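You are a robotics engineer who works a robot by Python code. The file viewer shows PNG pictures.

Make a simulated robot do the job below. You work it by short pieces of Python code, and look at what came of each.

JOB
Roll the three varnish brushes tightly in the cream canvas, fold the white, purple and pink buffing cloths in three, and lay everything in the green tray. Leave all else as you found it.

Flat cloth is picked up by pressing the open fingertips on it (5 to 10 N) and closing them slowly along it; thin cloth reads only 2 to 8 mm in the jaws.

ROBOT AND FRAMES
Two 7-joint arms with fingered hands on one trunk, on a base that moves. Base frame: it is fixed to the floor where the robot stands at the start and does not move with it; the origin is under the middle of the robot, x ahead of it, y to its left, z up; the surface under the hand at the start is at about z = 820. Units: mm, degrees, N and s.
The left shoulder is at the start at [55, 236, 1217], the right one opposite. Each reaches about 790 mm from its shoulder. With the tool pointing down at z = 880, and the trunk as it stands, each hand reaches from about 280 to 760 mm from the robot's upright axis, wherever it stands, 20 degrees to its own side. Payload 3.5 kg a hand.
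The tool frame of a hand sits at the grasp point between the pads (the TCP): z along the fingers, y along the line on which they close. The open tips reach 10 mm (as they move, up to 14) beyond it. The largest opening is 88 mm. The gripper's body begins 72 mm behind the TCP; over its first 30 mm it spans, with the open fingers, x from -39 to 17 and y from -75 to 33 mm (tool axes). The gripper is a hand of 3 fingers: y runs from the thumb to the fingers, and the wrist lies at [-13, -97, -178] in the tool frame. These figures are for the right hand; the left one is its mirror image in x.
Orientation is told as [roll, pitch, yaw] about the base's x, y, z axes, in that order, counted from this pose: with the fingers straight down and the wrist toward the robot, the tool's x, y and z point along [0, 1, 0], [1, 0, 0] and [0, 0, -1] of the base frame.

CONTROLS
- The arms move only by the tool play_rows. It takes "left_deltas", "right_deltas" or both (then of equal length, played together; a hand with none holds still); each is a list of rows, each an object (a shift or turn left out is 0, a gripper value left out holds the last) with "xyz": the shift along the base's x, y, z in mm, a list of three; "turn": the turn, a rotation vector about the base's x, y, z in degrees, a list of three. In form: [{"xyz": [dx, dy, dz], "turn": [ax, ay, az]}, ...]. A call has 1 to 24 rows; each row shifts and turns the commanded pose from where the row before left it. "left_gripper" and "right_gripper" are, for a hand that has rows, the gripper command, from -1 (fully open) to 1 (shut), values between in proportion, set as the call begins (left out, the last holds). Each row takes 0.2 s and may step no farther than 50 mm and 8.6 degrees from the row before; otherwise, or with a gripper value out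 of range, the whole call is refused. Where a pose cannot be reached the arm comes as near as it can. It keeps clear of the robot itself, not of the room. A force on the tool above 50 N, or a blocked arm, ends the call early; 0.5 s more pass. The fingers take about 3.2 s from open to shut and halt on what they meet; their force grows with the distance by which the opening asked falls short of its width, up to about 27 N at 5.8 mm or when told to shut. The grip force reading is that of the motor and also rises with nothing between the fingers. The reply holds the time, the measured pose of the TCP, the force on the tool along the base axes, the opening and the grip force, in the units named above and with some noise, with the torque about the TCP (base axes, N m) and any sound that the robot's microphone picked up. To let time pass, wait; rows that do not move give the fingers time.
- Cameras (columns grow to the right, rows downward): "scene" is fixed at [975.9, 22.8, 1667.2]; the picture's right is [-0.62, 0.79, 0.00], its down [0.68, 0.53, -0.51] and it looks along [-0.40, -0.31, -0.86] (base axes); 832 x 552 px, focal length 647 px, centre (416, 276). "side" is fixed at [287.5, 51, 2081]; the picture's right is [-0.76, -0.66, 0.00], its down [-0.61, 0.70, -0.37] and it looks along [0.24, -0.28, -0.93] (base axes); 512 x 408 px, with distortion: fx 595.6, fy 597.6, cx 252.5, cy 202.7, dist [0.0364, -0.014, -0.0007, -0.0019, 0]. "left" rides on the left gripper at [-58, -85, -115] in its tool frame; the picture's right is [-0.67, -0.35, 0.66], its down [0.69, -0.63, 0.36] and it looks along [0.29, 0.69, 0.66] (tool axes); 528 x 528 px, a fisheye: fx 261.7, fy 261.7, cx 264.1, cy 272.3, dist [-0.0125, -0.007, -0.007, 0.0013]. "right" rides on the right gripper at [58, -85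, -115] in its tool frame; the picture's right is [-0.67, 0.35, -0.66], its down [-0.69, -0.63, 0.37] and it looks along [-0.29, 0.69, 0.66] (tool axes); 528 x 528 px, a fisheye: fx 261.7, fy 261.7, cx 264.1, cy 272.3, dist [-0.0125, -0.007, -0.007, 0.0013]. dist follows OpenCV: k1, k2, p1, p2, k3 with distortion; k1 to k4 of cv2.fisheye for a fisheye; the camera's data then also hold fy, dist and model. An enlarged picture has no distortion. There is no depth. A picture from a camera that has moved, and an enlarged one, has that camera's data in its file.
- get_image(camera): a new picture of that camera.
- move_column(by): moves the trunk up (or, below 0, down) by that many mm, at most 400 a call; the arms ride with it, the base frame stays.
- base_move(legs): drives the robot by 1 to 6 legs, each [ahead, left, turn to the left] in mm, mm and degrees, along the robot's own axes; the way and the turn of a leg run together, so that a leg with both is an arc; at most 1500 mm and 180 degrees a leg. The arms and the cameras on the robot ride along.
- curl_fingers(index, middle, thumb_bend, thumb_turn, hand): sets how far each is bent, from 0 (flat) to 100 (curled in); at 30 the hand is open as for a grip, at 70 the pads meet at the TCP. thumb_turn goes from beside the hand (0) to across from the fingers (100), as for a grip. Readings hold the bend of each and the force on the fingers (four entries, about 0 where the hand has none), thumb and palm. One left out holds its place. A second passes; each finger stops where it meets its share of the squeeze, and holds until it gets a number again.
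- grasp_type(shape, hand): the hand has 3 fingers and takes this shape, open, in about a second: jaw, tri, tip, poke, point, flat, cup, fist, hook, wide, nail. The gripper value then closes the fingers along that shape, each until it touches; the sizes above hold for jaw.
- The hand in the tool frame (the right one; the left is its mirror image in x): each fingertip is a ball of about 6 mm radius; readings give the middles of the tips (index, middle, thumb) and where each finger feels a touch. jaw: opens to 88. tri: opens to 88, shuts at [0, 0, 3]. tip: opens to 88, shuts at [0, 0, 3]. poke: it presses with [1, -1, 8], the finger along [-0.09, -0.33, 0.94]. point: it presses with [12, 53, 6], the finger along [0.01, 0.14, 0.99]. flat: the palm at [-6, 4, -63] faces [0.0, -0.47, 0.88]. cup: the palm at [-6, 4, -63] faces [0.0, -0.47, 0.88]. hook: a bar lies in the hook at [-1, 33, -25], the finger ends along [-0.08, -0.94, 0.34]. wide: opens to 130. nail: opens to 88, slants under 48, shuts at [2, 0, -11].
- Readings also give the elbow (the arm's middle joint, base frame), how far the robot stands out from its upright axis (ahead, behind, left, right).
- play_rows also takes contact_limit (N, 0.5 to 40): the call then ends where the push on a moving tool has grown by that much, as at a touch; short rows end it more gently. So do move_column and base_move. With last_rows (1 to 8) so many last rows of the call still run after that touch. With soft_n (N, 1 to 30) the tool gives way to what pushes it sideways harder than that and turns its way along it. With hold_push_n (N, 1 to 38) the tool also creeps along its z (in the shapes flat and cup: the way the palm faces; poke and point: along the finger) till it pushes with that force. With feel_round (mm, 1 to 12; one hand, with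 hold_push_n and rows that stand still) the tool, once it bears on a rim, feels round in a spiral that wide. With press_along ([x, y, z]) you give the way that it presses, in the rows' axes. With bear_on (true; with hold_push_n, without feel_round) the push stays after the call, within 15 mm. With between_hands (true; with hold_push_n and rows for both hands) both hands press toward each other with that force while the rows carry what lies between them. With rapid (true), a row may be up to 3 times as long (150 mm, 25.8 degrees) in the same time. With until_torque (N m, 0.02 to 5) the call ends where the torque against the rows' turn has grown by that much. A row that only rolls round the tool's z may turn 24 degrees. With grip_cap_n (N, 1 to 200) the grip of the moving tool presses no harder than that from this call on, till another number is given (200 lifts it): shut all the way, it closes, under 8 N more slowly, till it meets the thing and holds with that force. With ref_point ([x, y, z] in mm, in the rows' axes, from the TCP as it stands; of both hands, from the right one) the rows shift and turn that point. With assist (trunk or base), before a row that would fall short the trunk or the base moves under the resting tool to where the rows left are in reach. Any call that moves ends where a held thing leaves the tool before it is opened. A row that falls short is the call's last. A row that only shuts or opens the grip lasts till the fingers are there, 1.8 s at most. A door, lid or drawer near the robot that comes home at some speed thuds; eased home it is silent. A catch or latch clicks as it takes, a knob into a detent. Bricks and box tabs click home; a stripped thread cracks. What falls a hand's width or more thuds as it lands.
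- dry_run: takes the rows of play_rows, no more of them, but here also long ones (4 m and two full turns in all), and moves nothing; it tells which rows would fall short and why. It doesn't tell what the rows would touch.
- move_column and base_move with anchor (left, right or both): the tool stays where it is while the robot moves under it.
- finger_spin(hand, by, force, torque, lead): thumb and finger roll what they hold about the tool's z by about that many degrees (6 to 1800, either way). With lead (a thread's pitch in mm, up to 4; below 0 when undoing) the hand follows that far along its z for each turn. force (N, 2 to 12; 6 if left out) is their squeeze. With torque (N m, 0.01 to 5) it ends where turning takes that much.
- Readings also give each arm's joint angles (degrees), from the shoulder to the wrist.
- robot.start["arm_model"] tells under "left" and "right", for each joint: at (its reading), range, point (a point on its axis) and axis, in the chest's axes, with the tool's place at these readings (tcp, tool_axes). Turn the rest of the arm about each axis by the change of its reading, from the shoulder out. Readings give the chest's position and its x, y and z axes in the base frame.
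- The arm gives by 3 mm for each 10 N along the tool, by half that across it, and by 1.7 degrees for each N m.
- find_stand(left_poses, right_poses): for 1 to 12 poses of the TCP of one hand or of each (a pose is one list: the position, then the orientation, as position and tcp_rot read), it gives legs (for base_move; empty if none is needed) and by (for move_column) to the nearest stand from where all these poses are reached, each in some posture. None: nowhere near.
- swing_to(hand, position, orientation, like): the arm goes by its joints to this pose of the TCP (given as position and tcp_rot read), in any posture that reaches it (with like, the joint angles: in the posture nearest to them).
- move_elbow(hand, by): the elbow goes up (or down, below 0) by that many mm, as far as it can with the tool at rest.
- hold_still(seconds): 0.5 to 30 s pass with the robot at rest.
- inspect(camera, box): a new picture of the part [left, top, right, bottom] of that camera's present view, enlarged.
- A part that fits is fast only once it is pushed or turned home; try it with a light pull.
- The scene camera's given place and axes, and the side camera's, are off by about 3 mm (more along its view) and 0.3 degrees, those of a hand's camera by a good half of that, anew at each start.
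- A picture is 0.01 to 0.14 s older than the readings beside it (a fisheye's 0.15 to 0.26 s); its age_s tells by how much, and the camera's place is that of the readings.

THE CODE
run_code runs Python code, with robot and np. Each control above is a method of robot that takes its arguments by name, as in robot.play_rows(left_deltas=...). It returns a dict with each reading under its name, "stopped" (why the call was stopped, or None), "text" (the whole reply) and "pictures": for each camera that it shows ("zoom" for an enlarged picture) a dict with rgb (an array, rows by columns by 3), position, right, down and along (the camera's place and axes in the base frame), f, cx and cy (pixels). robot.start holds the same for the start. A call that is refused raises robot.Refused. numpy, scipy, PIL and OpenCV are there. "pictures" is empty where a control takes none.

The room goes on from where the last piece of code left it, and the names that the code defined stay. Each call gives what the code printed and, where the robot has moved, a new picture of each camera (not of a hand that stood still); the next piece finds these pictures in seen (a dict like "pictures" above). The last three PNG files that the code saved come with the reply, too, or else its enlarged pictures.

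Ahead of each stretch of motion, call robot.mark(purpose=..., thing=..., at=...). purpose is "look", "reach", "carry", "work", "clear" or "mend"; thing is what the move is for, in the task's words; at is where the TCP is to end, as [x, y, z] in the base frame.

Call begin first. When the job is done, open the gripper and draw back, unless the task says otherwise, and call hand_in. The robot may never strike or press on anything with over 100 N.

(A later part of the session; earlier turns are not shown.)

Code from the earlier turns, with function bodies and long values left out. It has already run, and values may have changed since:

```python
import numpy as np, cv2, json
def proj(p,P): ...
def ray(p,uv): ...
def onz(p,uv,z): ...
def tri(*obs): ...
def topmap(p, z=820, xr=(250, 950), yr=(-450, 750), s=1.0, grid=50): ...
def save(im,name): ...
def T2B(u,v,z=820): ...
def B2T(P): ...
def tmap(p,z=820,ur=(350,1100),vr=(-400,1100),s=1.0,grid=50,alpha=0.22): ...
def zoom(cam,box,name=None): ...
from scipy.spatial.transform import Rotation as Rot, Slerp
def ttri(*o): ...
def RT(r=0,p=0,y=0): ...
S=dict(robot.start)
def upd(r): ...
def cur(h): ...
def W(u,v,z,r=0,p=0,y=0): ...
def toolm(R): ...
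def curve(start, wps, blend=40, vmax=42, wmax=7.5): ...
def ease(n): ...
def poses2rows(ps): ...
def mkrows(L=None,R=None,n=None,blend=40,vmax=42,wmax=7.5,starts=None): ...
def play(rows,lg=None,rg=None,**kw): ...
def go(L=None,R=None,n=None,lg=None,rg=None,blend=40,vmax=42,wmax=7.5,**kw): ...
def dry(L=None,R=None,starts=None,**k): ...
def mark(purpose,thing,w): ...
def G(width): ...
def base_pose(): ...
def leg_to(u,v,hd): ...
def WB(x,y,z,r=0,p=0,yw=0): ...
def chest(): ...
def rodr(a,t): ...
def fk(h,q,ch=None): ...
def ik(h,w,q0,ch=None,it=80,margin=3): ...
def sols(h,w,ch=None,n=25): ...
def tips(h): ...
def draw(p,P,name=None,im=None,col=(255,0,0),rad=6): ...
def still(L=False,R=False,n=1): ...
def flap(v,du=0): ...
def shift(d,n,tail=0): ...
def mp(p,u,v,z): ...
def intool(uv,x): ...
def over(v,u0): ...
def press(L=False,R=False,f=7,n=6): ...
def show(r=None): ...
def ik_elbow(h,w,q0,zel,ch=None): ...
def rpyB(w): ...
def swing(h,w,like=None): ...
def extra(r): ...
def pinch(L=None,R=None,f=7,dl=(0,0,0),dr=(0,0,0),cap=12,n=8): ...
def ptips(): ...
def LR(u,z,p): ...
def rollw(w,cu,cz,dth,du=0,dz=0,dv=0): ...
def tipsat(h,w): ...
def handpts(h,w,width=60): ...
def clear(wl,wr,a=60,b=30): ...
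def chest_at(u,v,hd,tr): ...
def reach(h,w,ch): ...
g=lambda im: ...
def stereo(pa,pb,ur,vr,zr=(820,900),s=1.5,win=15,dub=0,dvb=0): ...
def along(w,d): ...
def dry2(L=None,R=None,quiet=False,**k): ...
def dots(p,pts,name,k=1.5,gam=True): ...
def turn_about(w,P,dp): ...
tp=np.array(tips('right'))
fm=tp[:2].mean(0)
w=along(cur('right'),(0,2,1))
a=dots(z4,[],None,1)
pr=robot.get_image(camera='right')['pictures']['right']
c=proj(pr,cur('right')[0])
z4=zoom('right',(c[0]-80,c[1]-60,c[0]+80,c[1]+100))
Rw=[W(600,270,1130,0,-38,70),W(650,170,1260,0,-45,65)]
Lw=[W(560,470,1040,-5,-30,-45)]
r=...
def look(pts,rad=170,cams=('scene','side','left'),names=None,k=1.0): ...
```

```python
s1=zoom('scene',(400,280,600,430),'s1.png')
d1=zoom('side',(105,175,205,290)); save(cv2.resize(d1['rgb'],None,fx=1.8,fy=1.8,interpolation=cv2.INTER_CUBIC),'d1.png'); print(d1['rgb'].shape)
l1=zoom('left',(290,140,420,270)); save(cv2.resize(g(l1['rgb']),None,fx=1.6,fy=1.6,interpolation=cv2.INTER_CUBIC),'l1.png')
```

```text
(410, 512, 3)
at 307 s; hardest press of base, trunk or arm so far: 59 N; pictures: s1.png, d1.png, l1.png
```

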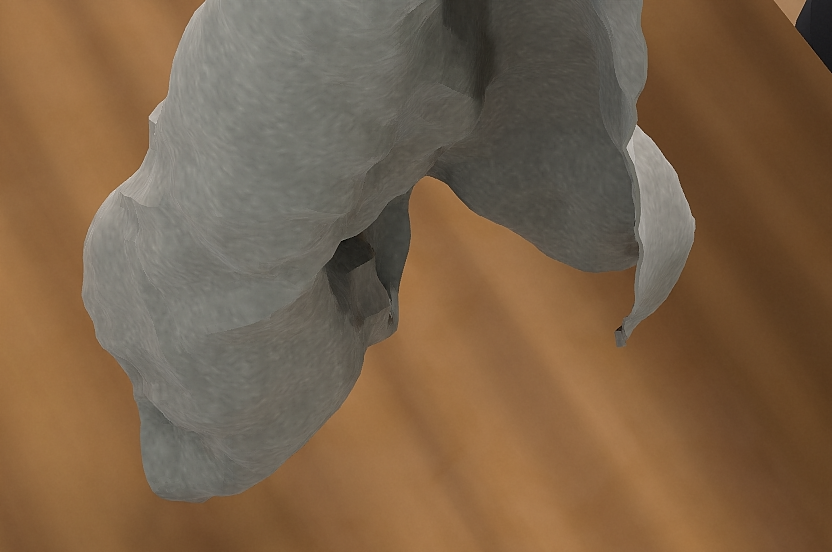

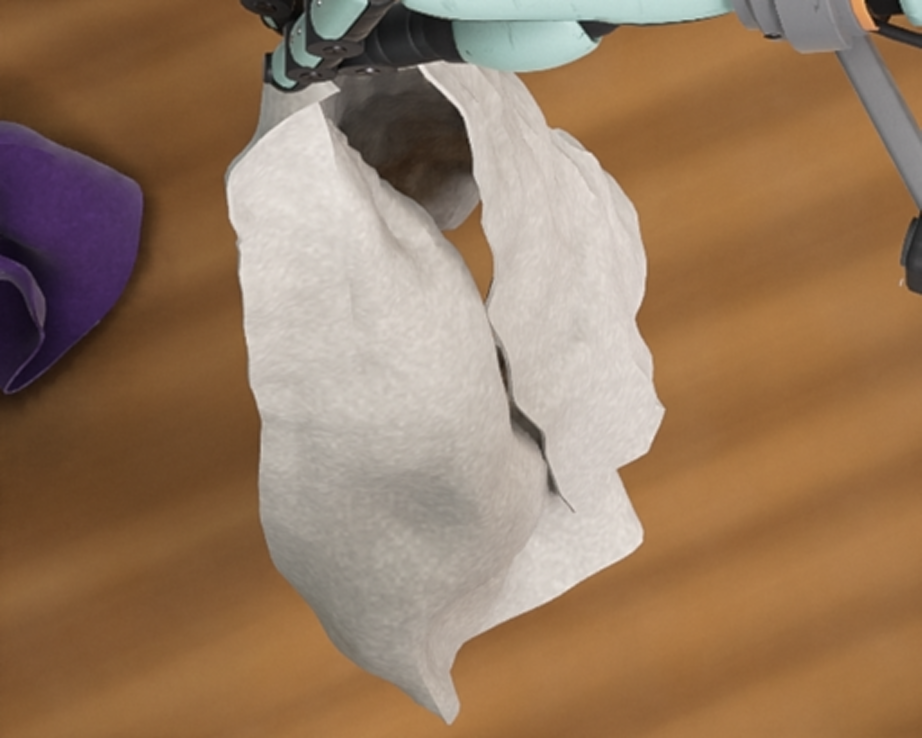

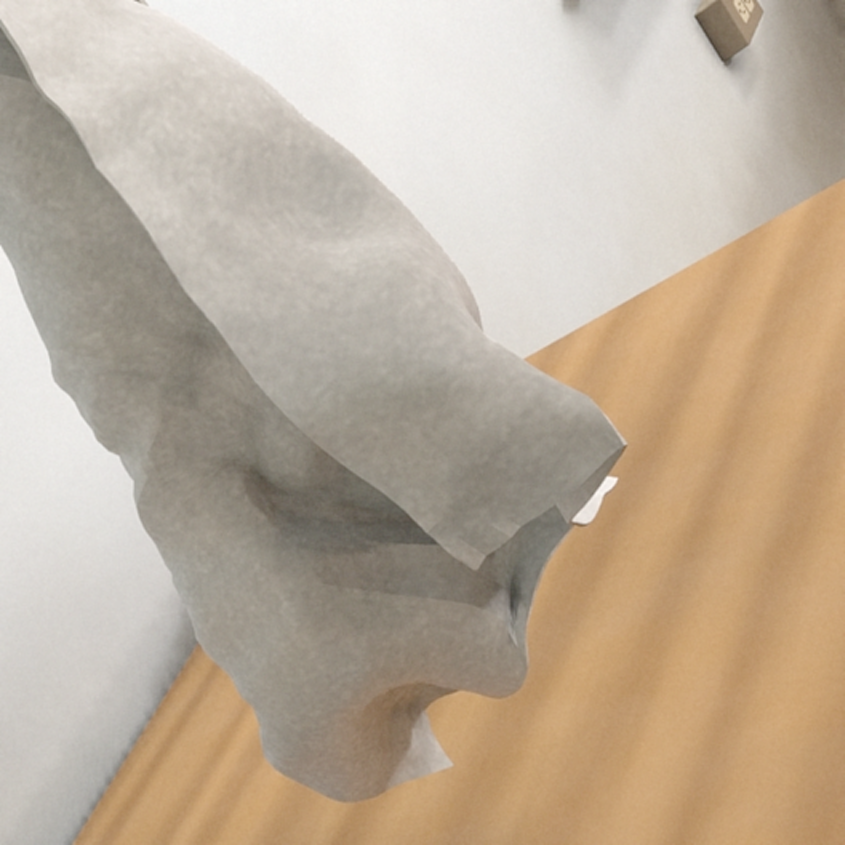

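```python
s1=zoom('scene',(480,290,620,400),'s1.png')
d1=zoom('side',(110,220,190,295)); save(cv2.resize(d1['rgb'],None,fx=1.6,fy=1.6,interpolation=cv2.INTER_CUBIC),'d1.png')
l1=zoom('left',(330,175,420,270)); save(cv2.resize(g(l1['rgb']),None,fx=1.6,fy=1.6,interpolation=cv2.INTER_CUBIC),'l1.png')
```

```text
at 307 s; hardest press of base, trunk or arm so far: 59 N; pictures: s1.png, d1.png, l1.png
```

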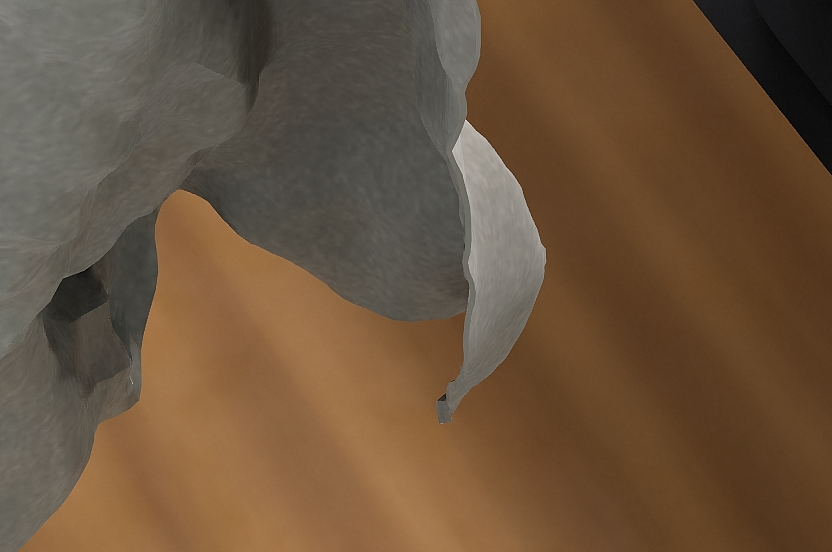

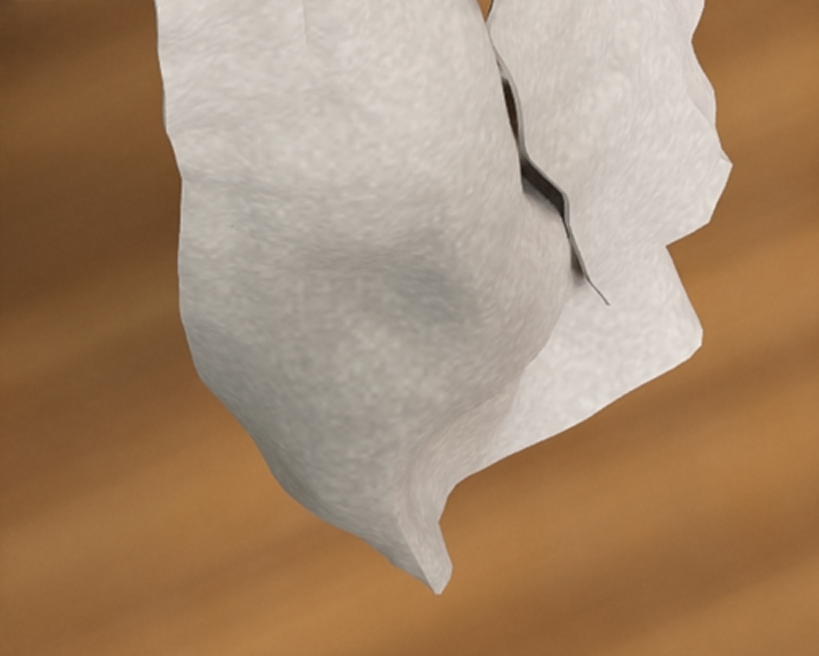

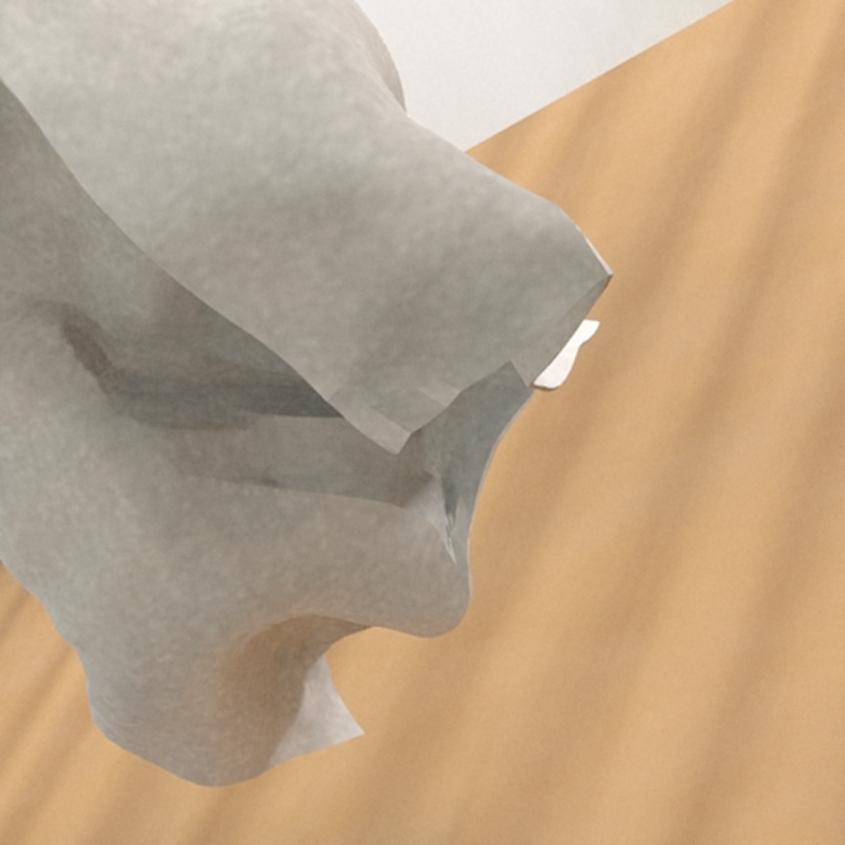

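```python
k=1.6; f=lambda a:(a[0]/k,a[1]/k)
print('D',ttri((s1,(446,422)),(l1,f((398,454)))))
print('outer',ttri((s1,(545,255)),(l1,f((611,275)))), ttri((s1,(545,255)),(l1,f((611,275))),(d1,f((438,594)))))
print('D2',ttri((d1,f((608,303))),(l1,f((598,322)))))
print('bottom',ttri((d1,f((702,340))),(l1,f((362,735)))))
def epi(pa,uv,pb,zs,k=1):
    return [(B2T(onz(pa,uv,z)).round().tolist(),(proj(pb,onz(pa,uv,z))*k).round().tolist()) for z in zs]
for uv in [(458,378),(468,290),(454,152),(466,122)]:
    print(uv); [print('  ',x) for x in epi(s1,uv,l1,range(980,1100,15),1.6)]
```

```text
D (array([606.4, 235.2, 962.1]), [0.3, 0.3])
outer (array([566.9, 215. , 969.1]), [2.9, 2.9]) (array([568.2, 214.1, 969.4]), [3.5, 2.8, 2.3])
D2 (array([616.2, 151.1, 933.3]), [10.8, 10.8])
bottom (array([669. , 152.9, 852.1]), [35.8, 35.8])
(458, 378)
   ([605.0, 232.0, 980.0], [355.0, 365.0])
   ([611.0, 236.0, 995.0], [270.0, 329.0])
   ([617.0, 240.0, 1010.0], [185.0, 294.0])
   ([623.0, 243.0, 1025.0], [100.0, 259.0])
   ([629.0, 247.0, 1040.0], [14.0, 223.0])
   ([636.0, 251.0, 1055.0], [-71.0, 187.0])
   ([642.0, 255.0, 1070.0], [-157.0, 151.0])
   ([648.0, 259.0, 1085.0], [-244.0, 116.0])
(468, 290)
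   ([590.0, 215.0, 980.0], [455.0, 275.0])
   ([597.0, 219.0, 995.0], [368.0, 241.0])
   ([603.0, 223.0, 1010.0], [280.0, 207.0])
   ([610.0, 228.0, 1025.0], [191.0, 173.0])
   ([616.0, 232.0, 1040.0], [103.0, 139.0])
   ([622.0, 236.0, 1055.0], [14.0, 105.0])
   ([629.0, 240.0, 1070.0], [-75.0, 71.0])
   ([635.0, 245.0, 1085.0], [-164.0, 36.0])
(454, 152)
   ([572.0, 184.0, 980.0], [593.0, 134.0])
   ([579.0, 189.0, 995.0], [502.0, 103.0])
   ([586.0, 194.0, 1010.0], [412.0, 72.0])
   ([593.0, 199.0, 1025.0], [321.0, 41.0])
   ([600.0, 204.0, 1040.0], [230.0, 10.0])
   ([607.0, 209.0, 1055.0], [139.0, -21.0])
   ([614.0, 213.0, 1070.0], [47.0, -52.0])
   ([620.0, 218.0, 1085.0], [-45.0, -84.0])
(466, 122)
   ([565.0, 179.0, 980.0], [639.0, 97.0])
   ([572.0, 184.0, 995.0], [547.0, 67.0])
   ([579.0, 189.0, 1010.0], [455.0, 36.0])
   ([586.0, 194.0, 1025.0], [362.0, 6.0])
   ([593.0, 199.0, 1040.0], [269.0, -25.0])
   ([600.0, 204.0, 1055.0], [176.0, -55.0])
   ([607.0, 209.0, 1070.0], [83.0, -86.0])
   ([614.0, 214.0, 1085.0], [-11.0, -117.0])
at 307 s; hardest press of base, trunk or arm so far: 59 N; pictures: none, as the robot has not moved
```

```python
gD=W(589.5,220.5,979,-85,0,-28); preD=along(gD,(0,0,-48))
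Lw=[W(620,340,1005,-60,-10,-32),preD]
q,e,pts=ik('left',preD,S['left_joint angles']); print(q.round(),e,B2T(pts[3]))
if dry2(Lw,None,blend=60):
    mark('reach','white buffing cloth',gD)
    r=go(L=Lw,blend=60,n=12,lg=G(40)); show(r); ptips()
    s1=zoom('scene',(500,300,660,420),'s1.png')
    pl=robot.get_image(camera='left')['pictures']['left']; c=proj(pl,T2B(600,230,975))
    l1=zoom('left',(c[0]-70,c[1]-70,c[0]+70,c[1]+70)); dots(l1,[(606.4,235.2,962.1)],'l1.png')
```

```text
[ 32.  43. -36.  90. 150. -53.  13.] 0.11901204064946783 [ 363.58189981  611.74939307 1010.22949396]
12 rows: every row is in reach
left T [612.2 262.5 982.9] rpy [-84.7  -0.3 -28.1] F [-1.7 -2.4  0. ] w 39.9 gf 0.0 elb [ 356.  604. 1001.]
right T [ 649.8  169.8 1259.8] rpy [ -0.2 -44.7  65.2] F [ 1.7 -1.2 -4.1] w 0.0 gf 11.7 elb [ 401. -235. 1367.]
left [[633.7, 247.0, 988.6], [633.8, 248.2, 974.5], [586.8, 273.3, 982.0]]
right [[646.0, 175.1, 1258.6], [660.0, 169.0, 1256.7], [649.9, 168.7, 1252.7]]
at 311 s; hardest press of base, trunk or arm so far: 59 N; pictures: scene, left, side, s1.png, l1.png
```

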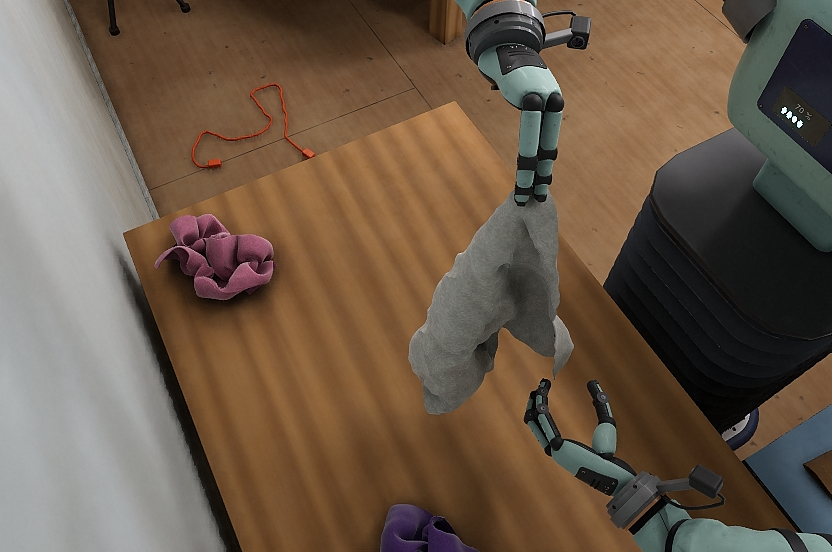

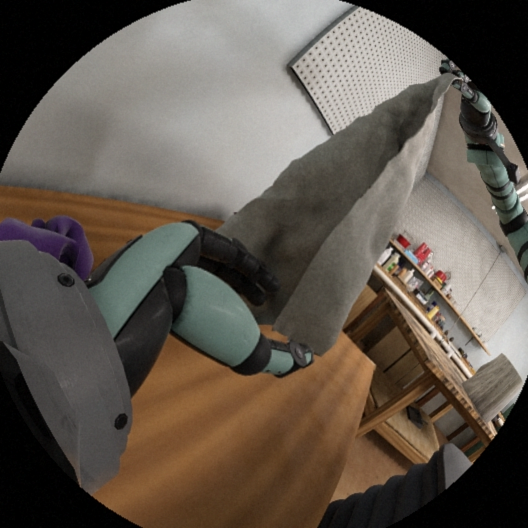

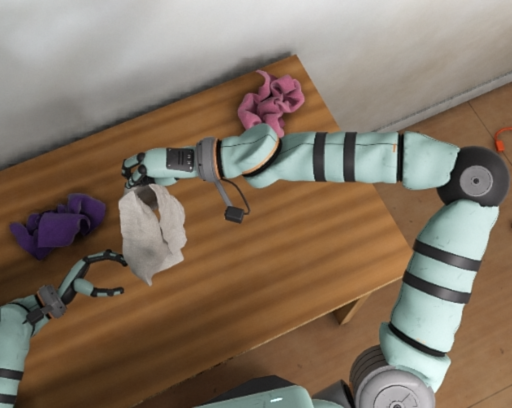

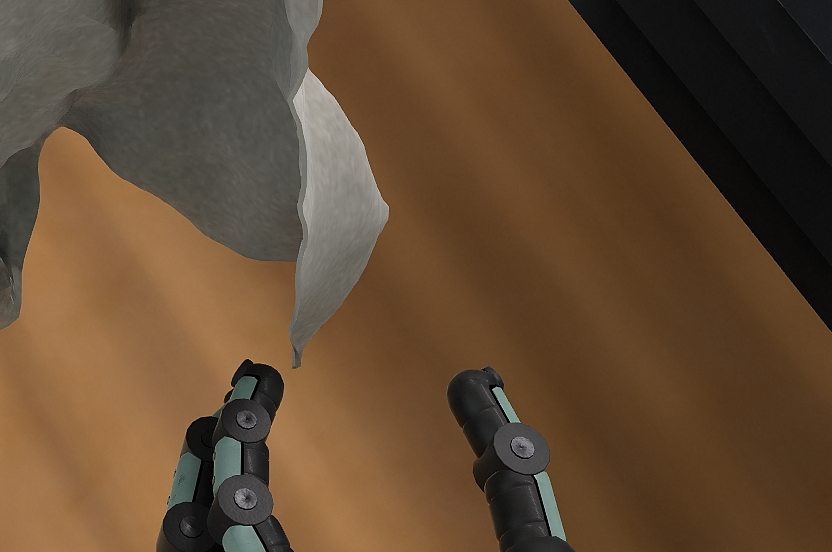

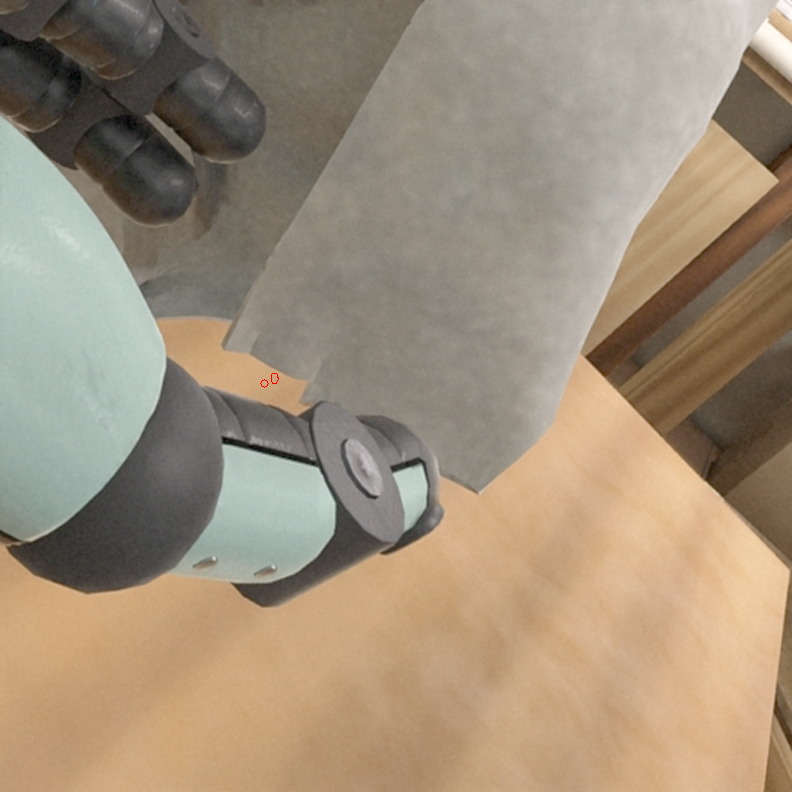

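```python
s1=zoom('scene',(500,300,660,420))
l1=zoom('left',(c[0]-70,c[1]-70,c[0]+70,c[1]+70)); dots(l1,[(606.4,235.2,962.1)]+[tuple(B2T(t)) for t in tips('left')],'l1.png')
dots(s1,[(606.4,235.2,962.1)]+[tuple(B2T(t)) for t in tips('left')],'s1.png',1,False);
```

```text
at 311 s; hardest press of base, trunk or arm so far: 59 N; pictures: l1.png, s1.png
```

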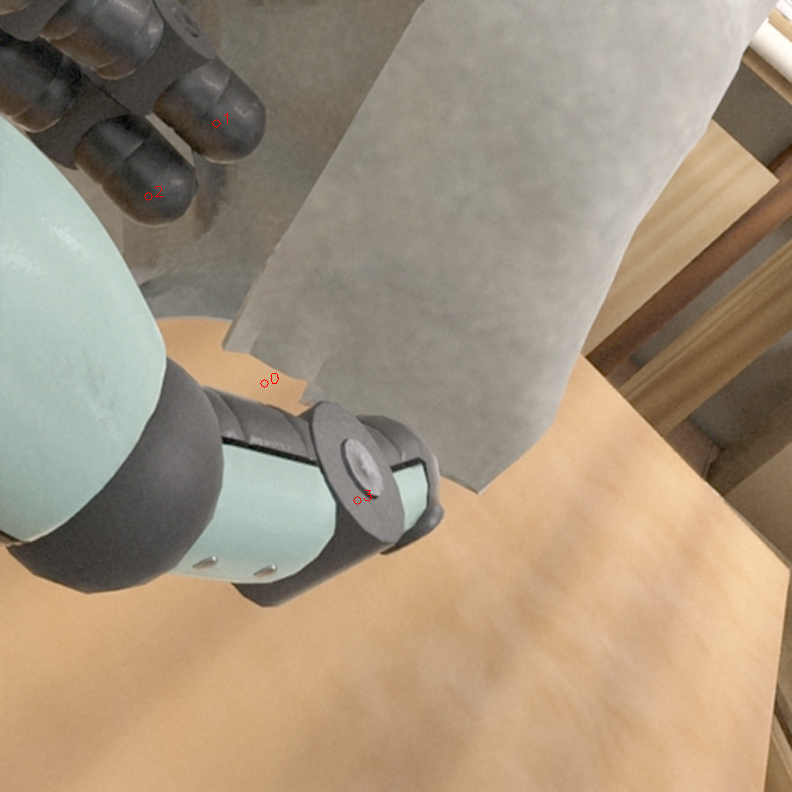

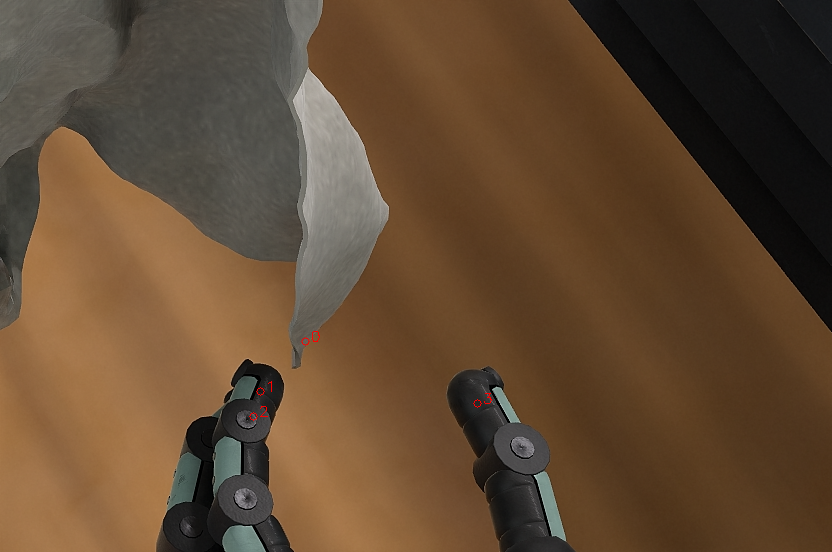

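```python
k=1.5
D,e=ttri((s1,(297,367)),(l1,(224/k,349/k))); print(D,e)
O,e=ttri((s1,(388,209)),(l1,(479/k,493/k))); print(O,e)
# points of the free edge
def edgept(pa,uv,pb,line,k,zs=np.arange(950,1100,0.5)):
    a,b=np.array(line,float)/k; n=np.array([-(b-a)[1],(b-a)[0]]); n/=np.linalg.norm(n)
    d=[abs((proj(pb,onz(pa,uv,z))-a)@n) for z in zs]; z=zs[int(np.argmin(d))]; return B2T(onz(pa,uv,z)).round(1)
for uv in [(291,335),(297,290),(302,210)]: print(edgept(s1,uv,l1,[(250,290),(420,5)],k))
p,R=cur('left'); M=toolm(R); print('D in tool',M.T@(T2B(*D)-p),'O',M.T@(T2B(*O)-p))
```

```text
[613.  240.2 963.7] [0.2, 0.2]
[572.9 217.8 969.2] [3.0, 3.0]
[620.5 239.5 992.5]
[ 628.1  240.7 1031. ]
[ 639.8  241.1 1088. ]
D in tool [17.39264293 11.12729317 21.00497593] O [  8.21695122 -13.66618995  58.96692894]
at 311 s; hardest press of base, trunk or arm so far: 59 N; pictures: none, as the robot has not moved
```

```python
gD=along(cur('left'),(2.5,6,37)); print(B2T(gD[0]))
mark('reach','white buffing cloth',gD)
r=go(L=[gD],n=5); 
pl=robot.get_image(camera='left')['pictures']['left']; c=proj(pl,cur('left')[0])
l1=zoom('left',(c[0]-70,c[1]-70,c[0]+70,c[1]+70)); a=dots(l1,[],None,1)
r=play(still(L=True,n=8),lg=1,grip_cap_n=12); show(r); print(S['left_fingertips'])
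l1=zoom('left',(c[0]-70,c[1]-70,c[0]+70,c[1]+70)); save(np.hstack([a,dots(l1,[],None,1)]),'l1.png')
s1=zoom('scene',(490,280,650,400),'s1.png')
```

```text
[600.26589051 227.38510199 977.02447327]
left T [600.4 227.3 976.4] rpy [-84.7  -0.3 -28.1] F [-1.2 -1.6  1.9] w 0.0 gf 11.7 elb [358. 591. 991.]
right T [ 649.7  169.8 1259.7] rpy [ -0.2 -44.7  65.2] F [ 1.6 -1.  -4.4] w 0.0 gf 11.9 elb [ 401. -235. 1367.]
[[-7.0, 2.4, 2.8], [10.2, 1.3, 3.7], [0.5, -4.8, 2.6]]
at 316 s; hardest press of base, trunk or arm so far: 59 N; pictures: scene, left, side, l1.png, s1.png
```

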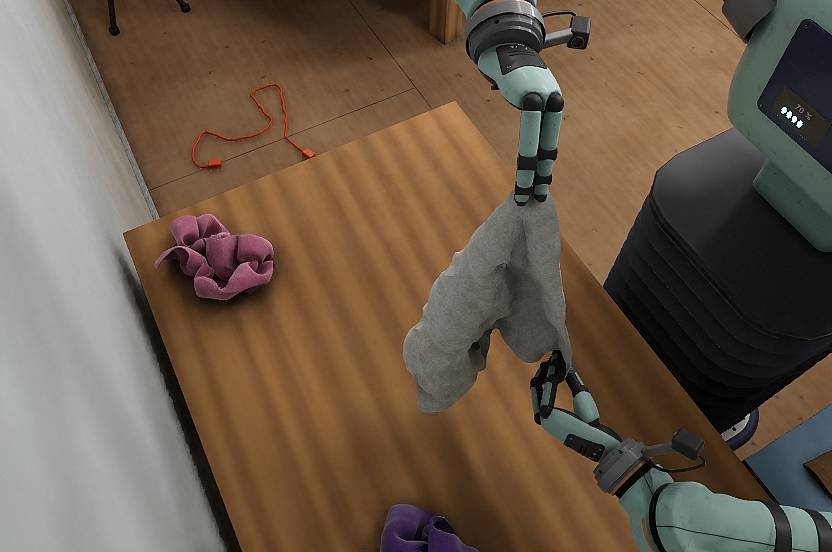

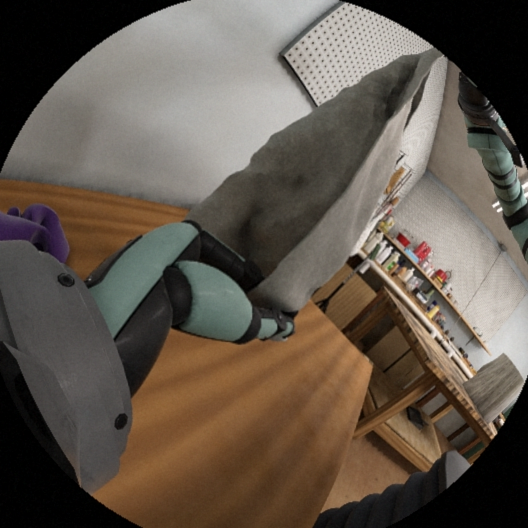

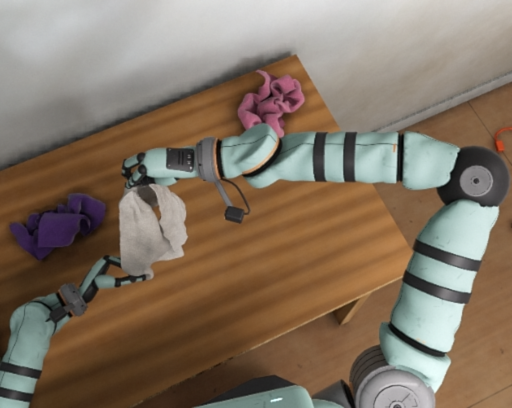

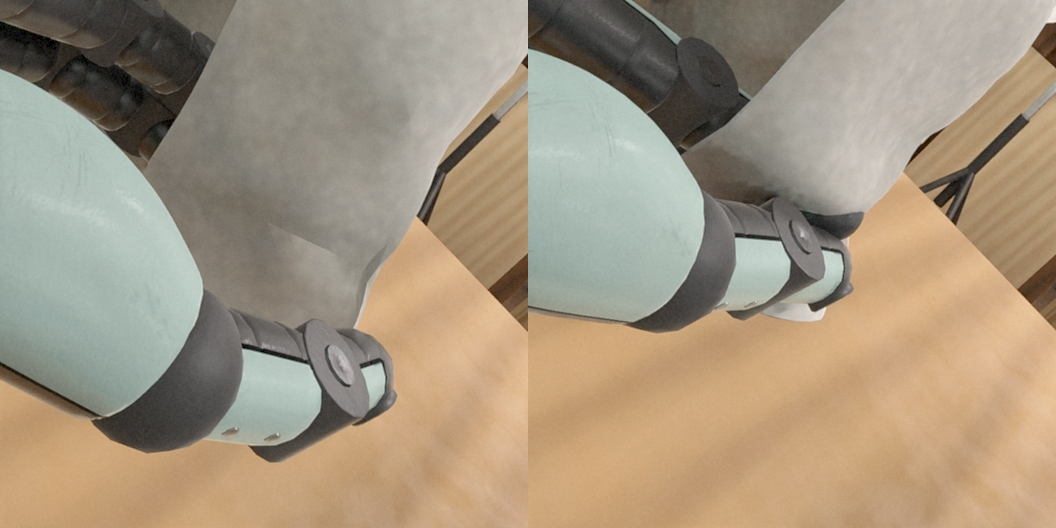

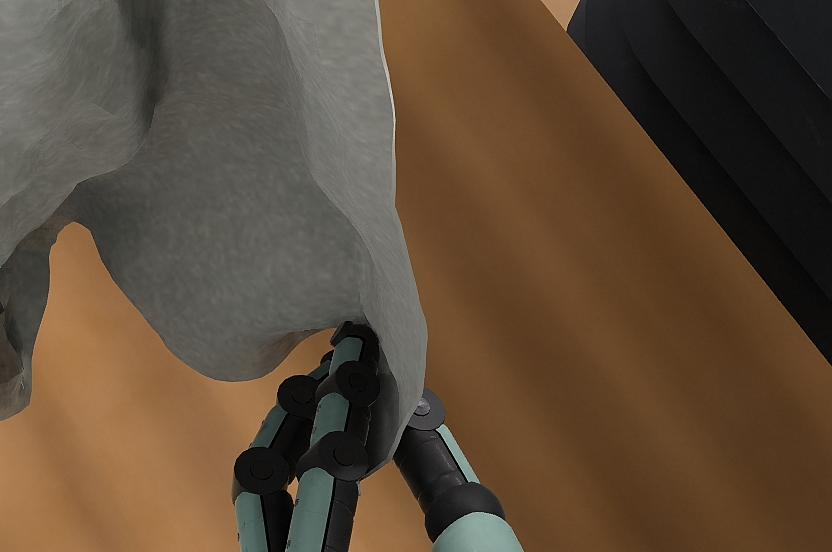

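```python
Lw=[W(680,235,1090,-50,-8,-14),W(800,215,1190,-15,-15,0)]; Rw=[W(720,70,1240,22,-35,35),W(800,-68,1190,50,-15,0)]
rows=mkrows(Lw,Rw,n=15,blend=100)
pl_=cur('left')[0]+np.cumsum([x['xyz'] for x in rows['left_deltas']],0); pr_=cur('right')[0]+np.cumsum([x['xyz'] for x in rows['right_deltas']],0)
print(np.linalg.norm(pl_-pr_,axis=1).round())
if dry2(Lw,Rw,n=15,blend=100):
    mark('work','white buffing cloth',Lw[-1])
    r=play(rows); show(r)
    K=look([(800,215,1190),(800,-68,1190),(800,215,860),(800,-68,860)],50,cams=('scene','side'))
```

```text
[285. 271. 260. 252. 246. 244. 240. 238. 240. 243. 249. 258. 268. 278.
 283.]
15 rows: every row is in reach
left T [ 800.1  214.8 1189.7] rpy [-14.9 -15.    0. ] F [-0.6  1.5 -1.2] w 0.0 gf 12.1 elb [ 508.  512. 1275.]
right T [ 800.7  -67.8 1189.4] rpy [ 50.  -15.1  -0.4] F [ 2.6  1.3 -2. ] w 0.0 gf 11.5 elb [ 402. -243. 1351.]
at 321 s; hardest press of base, trunk or arm so far: 59 N; pictures: scene, right, left, side, k_scene.png, k_side.png
```

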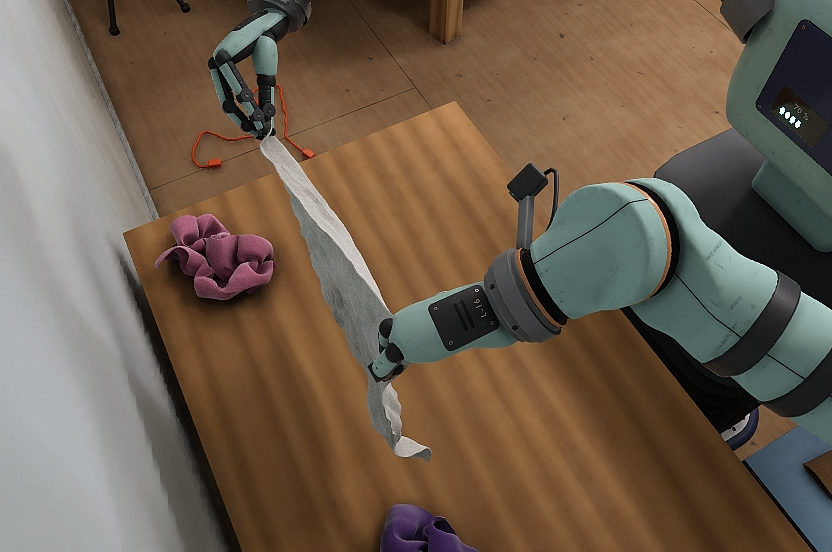

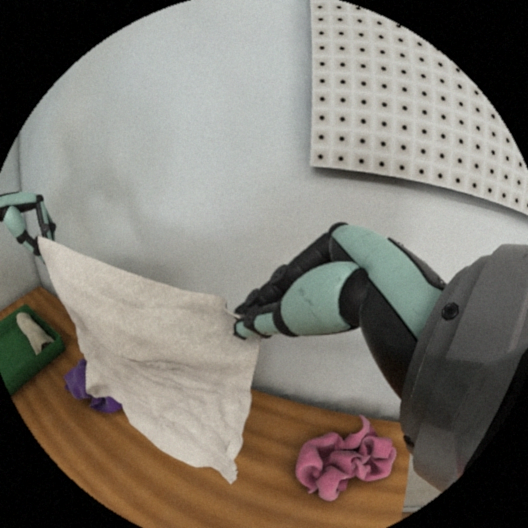

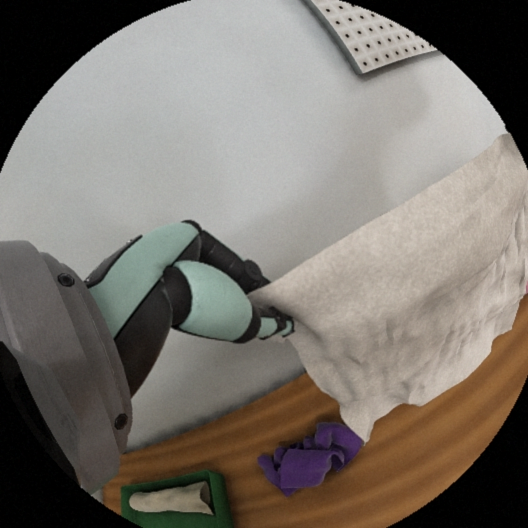

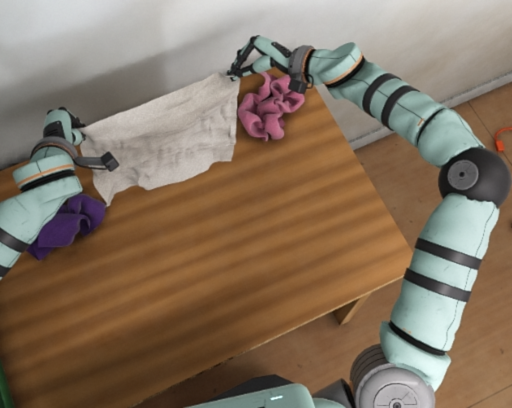

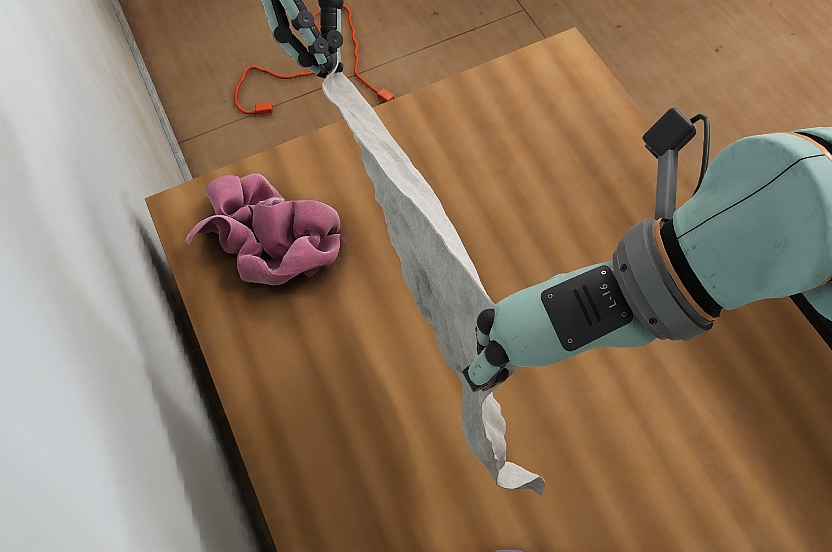

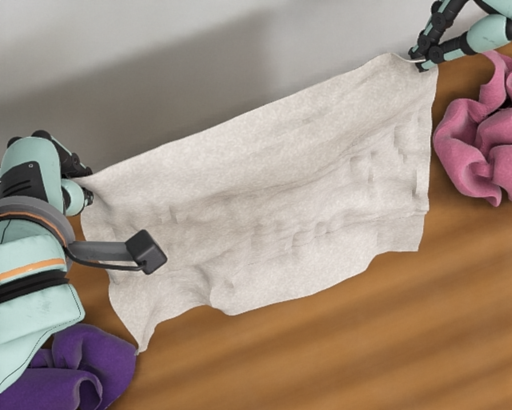

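```python
pl=robot.get_image(camera='left')['pictures']['left']; pr=robot.get_image(camera='right')['pictures']['right']; ps=robot.get_image(camera='scene')['pictures']['scene']; pd=robot.get_image(camera='side')['pictures']['side']
zs=zoom('scene',(370,400,460,470)); zd=zoom('side',(80,110,250,215)); zl=zoom('left',(320,370,420,470)); zr=zoom('right',(180,420,270,510))
save(np.hstack([zs['rgb'][:410,:],zd['rgb']]),'a.png'); save(np.hstack([g(zl['rgb']),g(zr['rgb'])]),'b.png')
z3=zoom('left',(165,465,235,528)); save(cv2.resize(g(z3['rgb']),None,fx=1.5,fy=1.5,interpolation=cv2.INTER_CUBIC),'z3.png'); RL3=z3
```

```text
at 321 s; hardest press of base, trunk or arm so far: 59 N; pictures: a.png, b.png, z3.png
```

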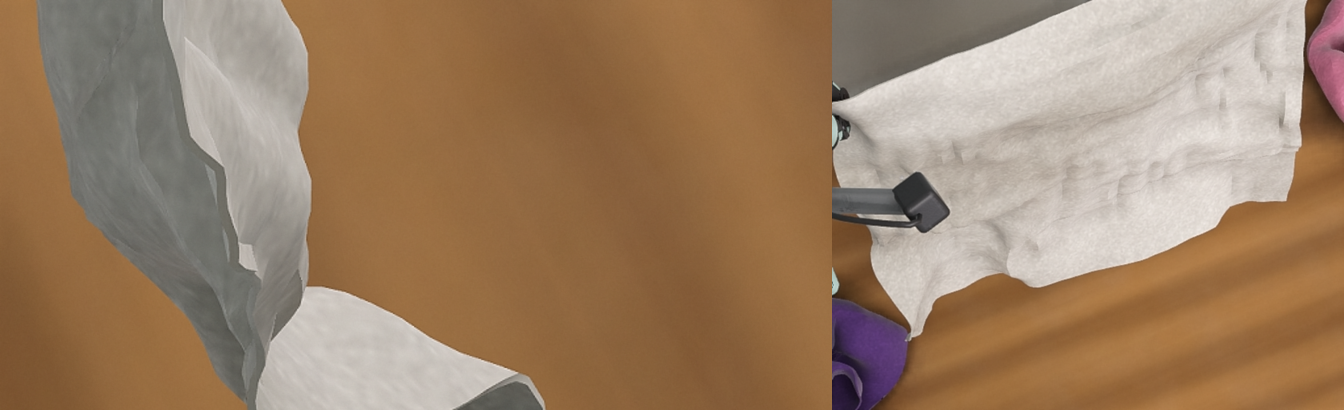

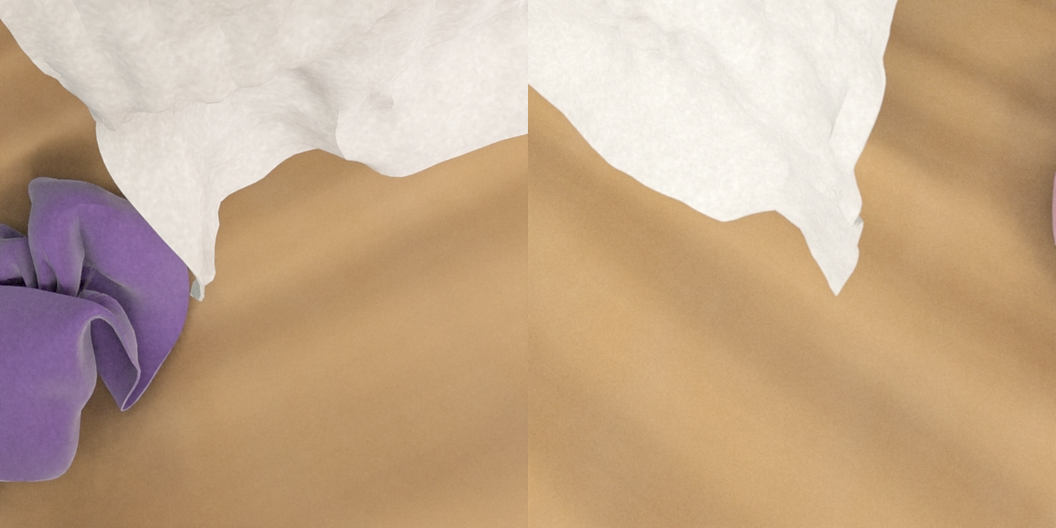

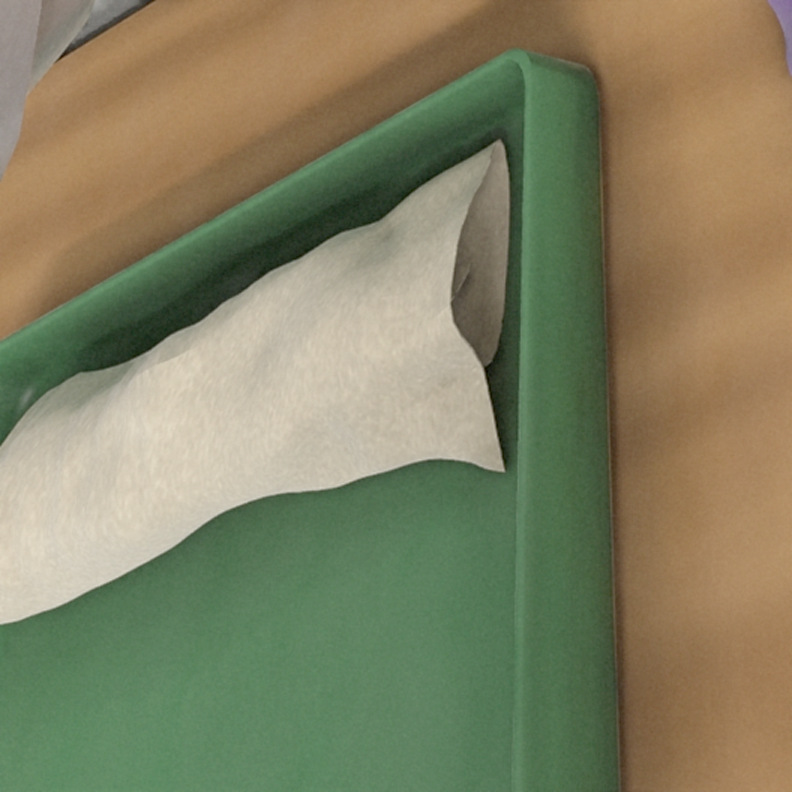

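```python
print('BL',ttri((zd,(908-832,340)),(zl,(200,300))), ttri((ps,(430,461)),(zl,(200,300))))
print('BR',ttri((zd,(1287-832,201)),(zr,(836-528,295))))
print('mid',ttri((zd,(1033-832,287)),(zl,(398,177))), ttri((zd,(1003-832,273)),(zl,(318,150))), ttri((zd,(1217-832,226)),(zr,(722-528,221))))
print('leftedge',ttri((zd,(872-832,255)),(zl,(97,130))))
```

```text
BL (array([776.8, 239.1, 941.1]), [0.2, 0.2]) (array([779.9, 242.7, 924.4]), [1.9, 1.9])
BR (array([772.7, -39.6, 919.8]), [2.5, 2.5])
mid (array([785. , 148. , 923.2]), [0.1, 0.1]) (array([809.5, 164.3, 910.5]), [1.5, 1.5]) (array([774.1,  13.9, 924.4]), [2.3, 2.3])
leftedge (array([829. , 237.8, 977.6]), [1.2, 1.2])
at 321 s; hardest press of base, trunk or arm so far: 59 N; pictures: none, as the robot has not moved
```

```python
def pair(u,z,p,vl=200,vr=-85,rl=-15,rr=50,dul=0): return W(u+dul,vl,z,rl,p,0),W(u,vr,z,rr,p,0)
wp=[pair(872,1112,-15),pair(800,1078,-15),pair(715,1010,-12),pair(625,935,-8)]
Lw=[w[0] for w in wp]; Rw=[w[1] for w in wp]
if dry2(Lw,Rw,n=22,blend=30):
    mark('work','white buffing cloth',Lw[-1])
    r=go(Lw,Rw,n=22,blend=30); show(r)
def topv(ur,vr,z=824,s=2,name='m.png',stack='h',cams=('scene','side')):
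    out={}; ims=[]
    pts=[(u,v,z) for u in ur for v in vr]
    for c in cams:
        p=robot.get_image(camera=c)['pictures'][c]; uv=np.array([proj(p,T2B(*t)) for t in pts]); H,Wd=p['rgb'].shape[:2]
        b=[max(0,uv[:,0].min()),max(0,uv[:,1].min()),min(Wd,uv[:,0].max()),min(H,uv[:,1].max())]
        out[c]=zoom(c,b); ims.append(tmap(out[c],z=z,ur=ur,vr=vr,s=s,grid=20,alpha=0.13))
    save(np.hstack(ims) if stack=='h' else np.vstack(ims),name); return out
K=topv((560,900),(-140,260),s=1.8)
```

```text
22 rows: every row is in reach
left T [624.3 200.5 935. ] rpy [-15.   -7.9   0.1] F [2.4 1.3 0.1] w 0.0 gf 12.4 elb [ 486.  545. 1127.]
right T [624.7 -84.4 935.8] rpy [50.  -8.1  0.2] F [ 1.5  1.3 -1.5] w 0.0 gf 11.9 elb [ 323. -324. 1223.]
at 326 s; hardest press of base, trunk or arm so far: 59 N; pictures: scene, right, left, side, m.png
```

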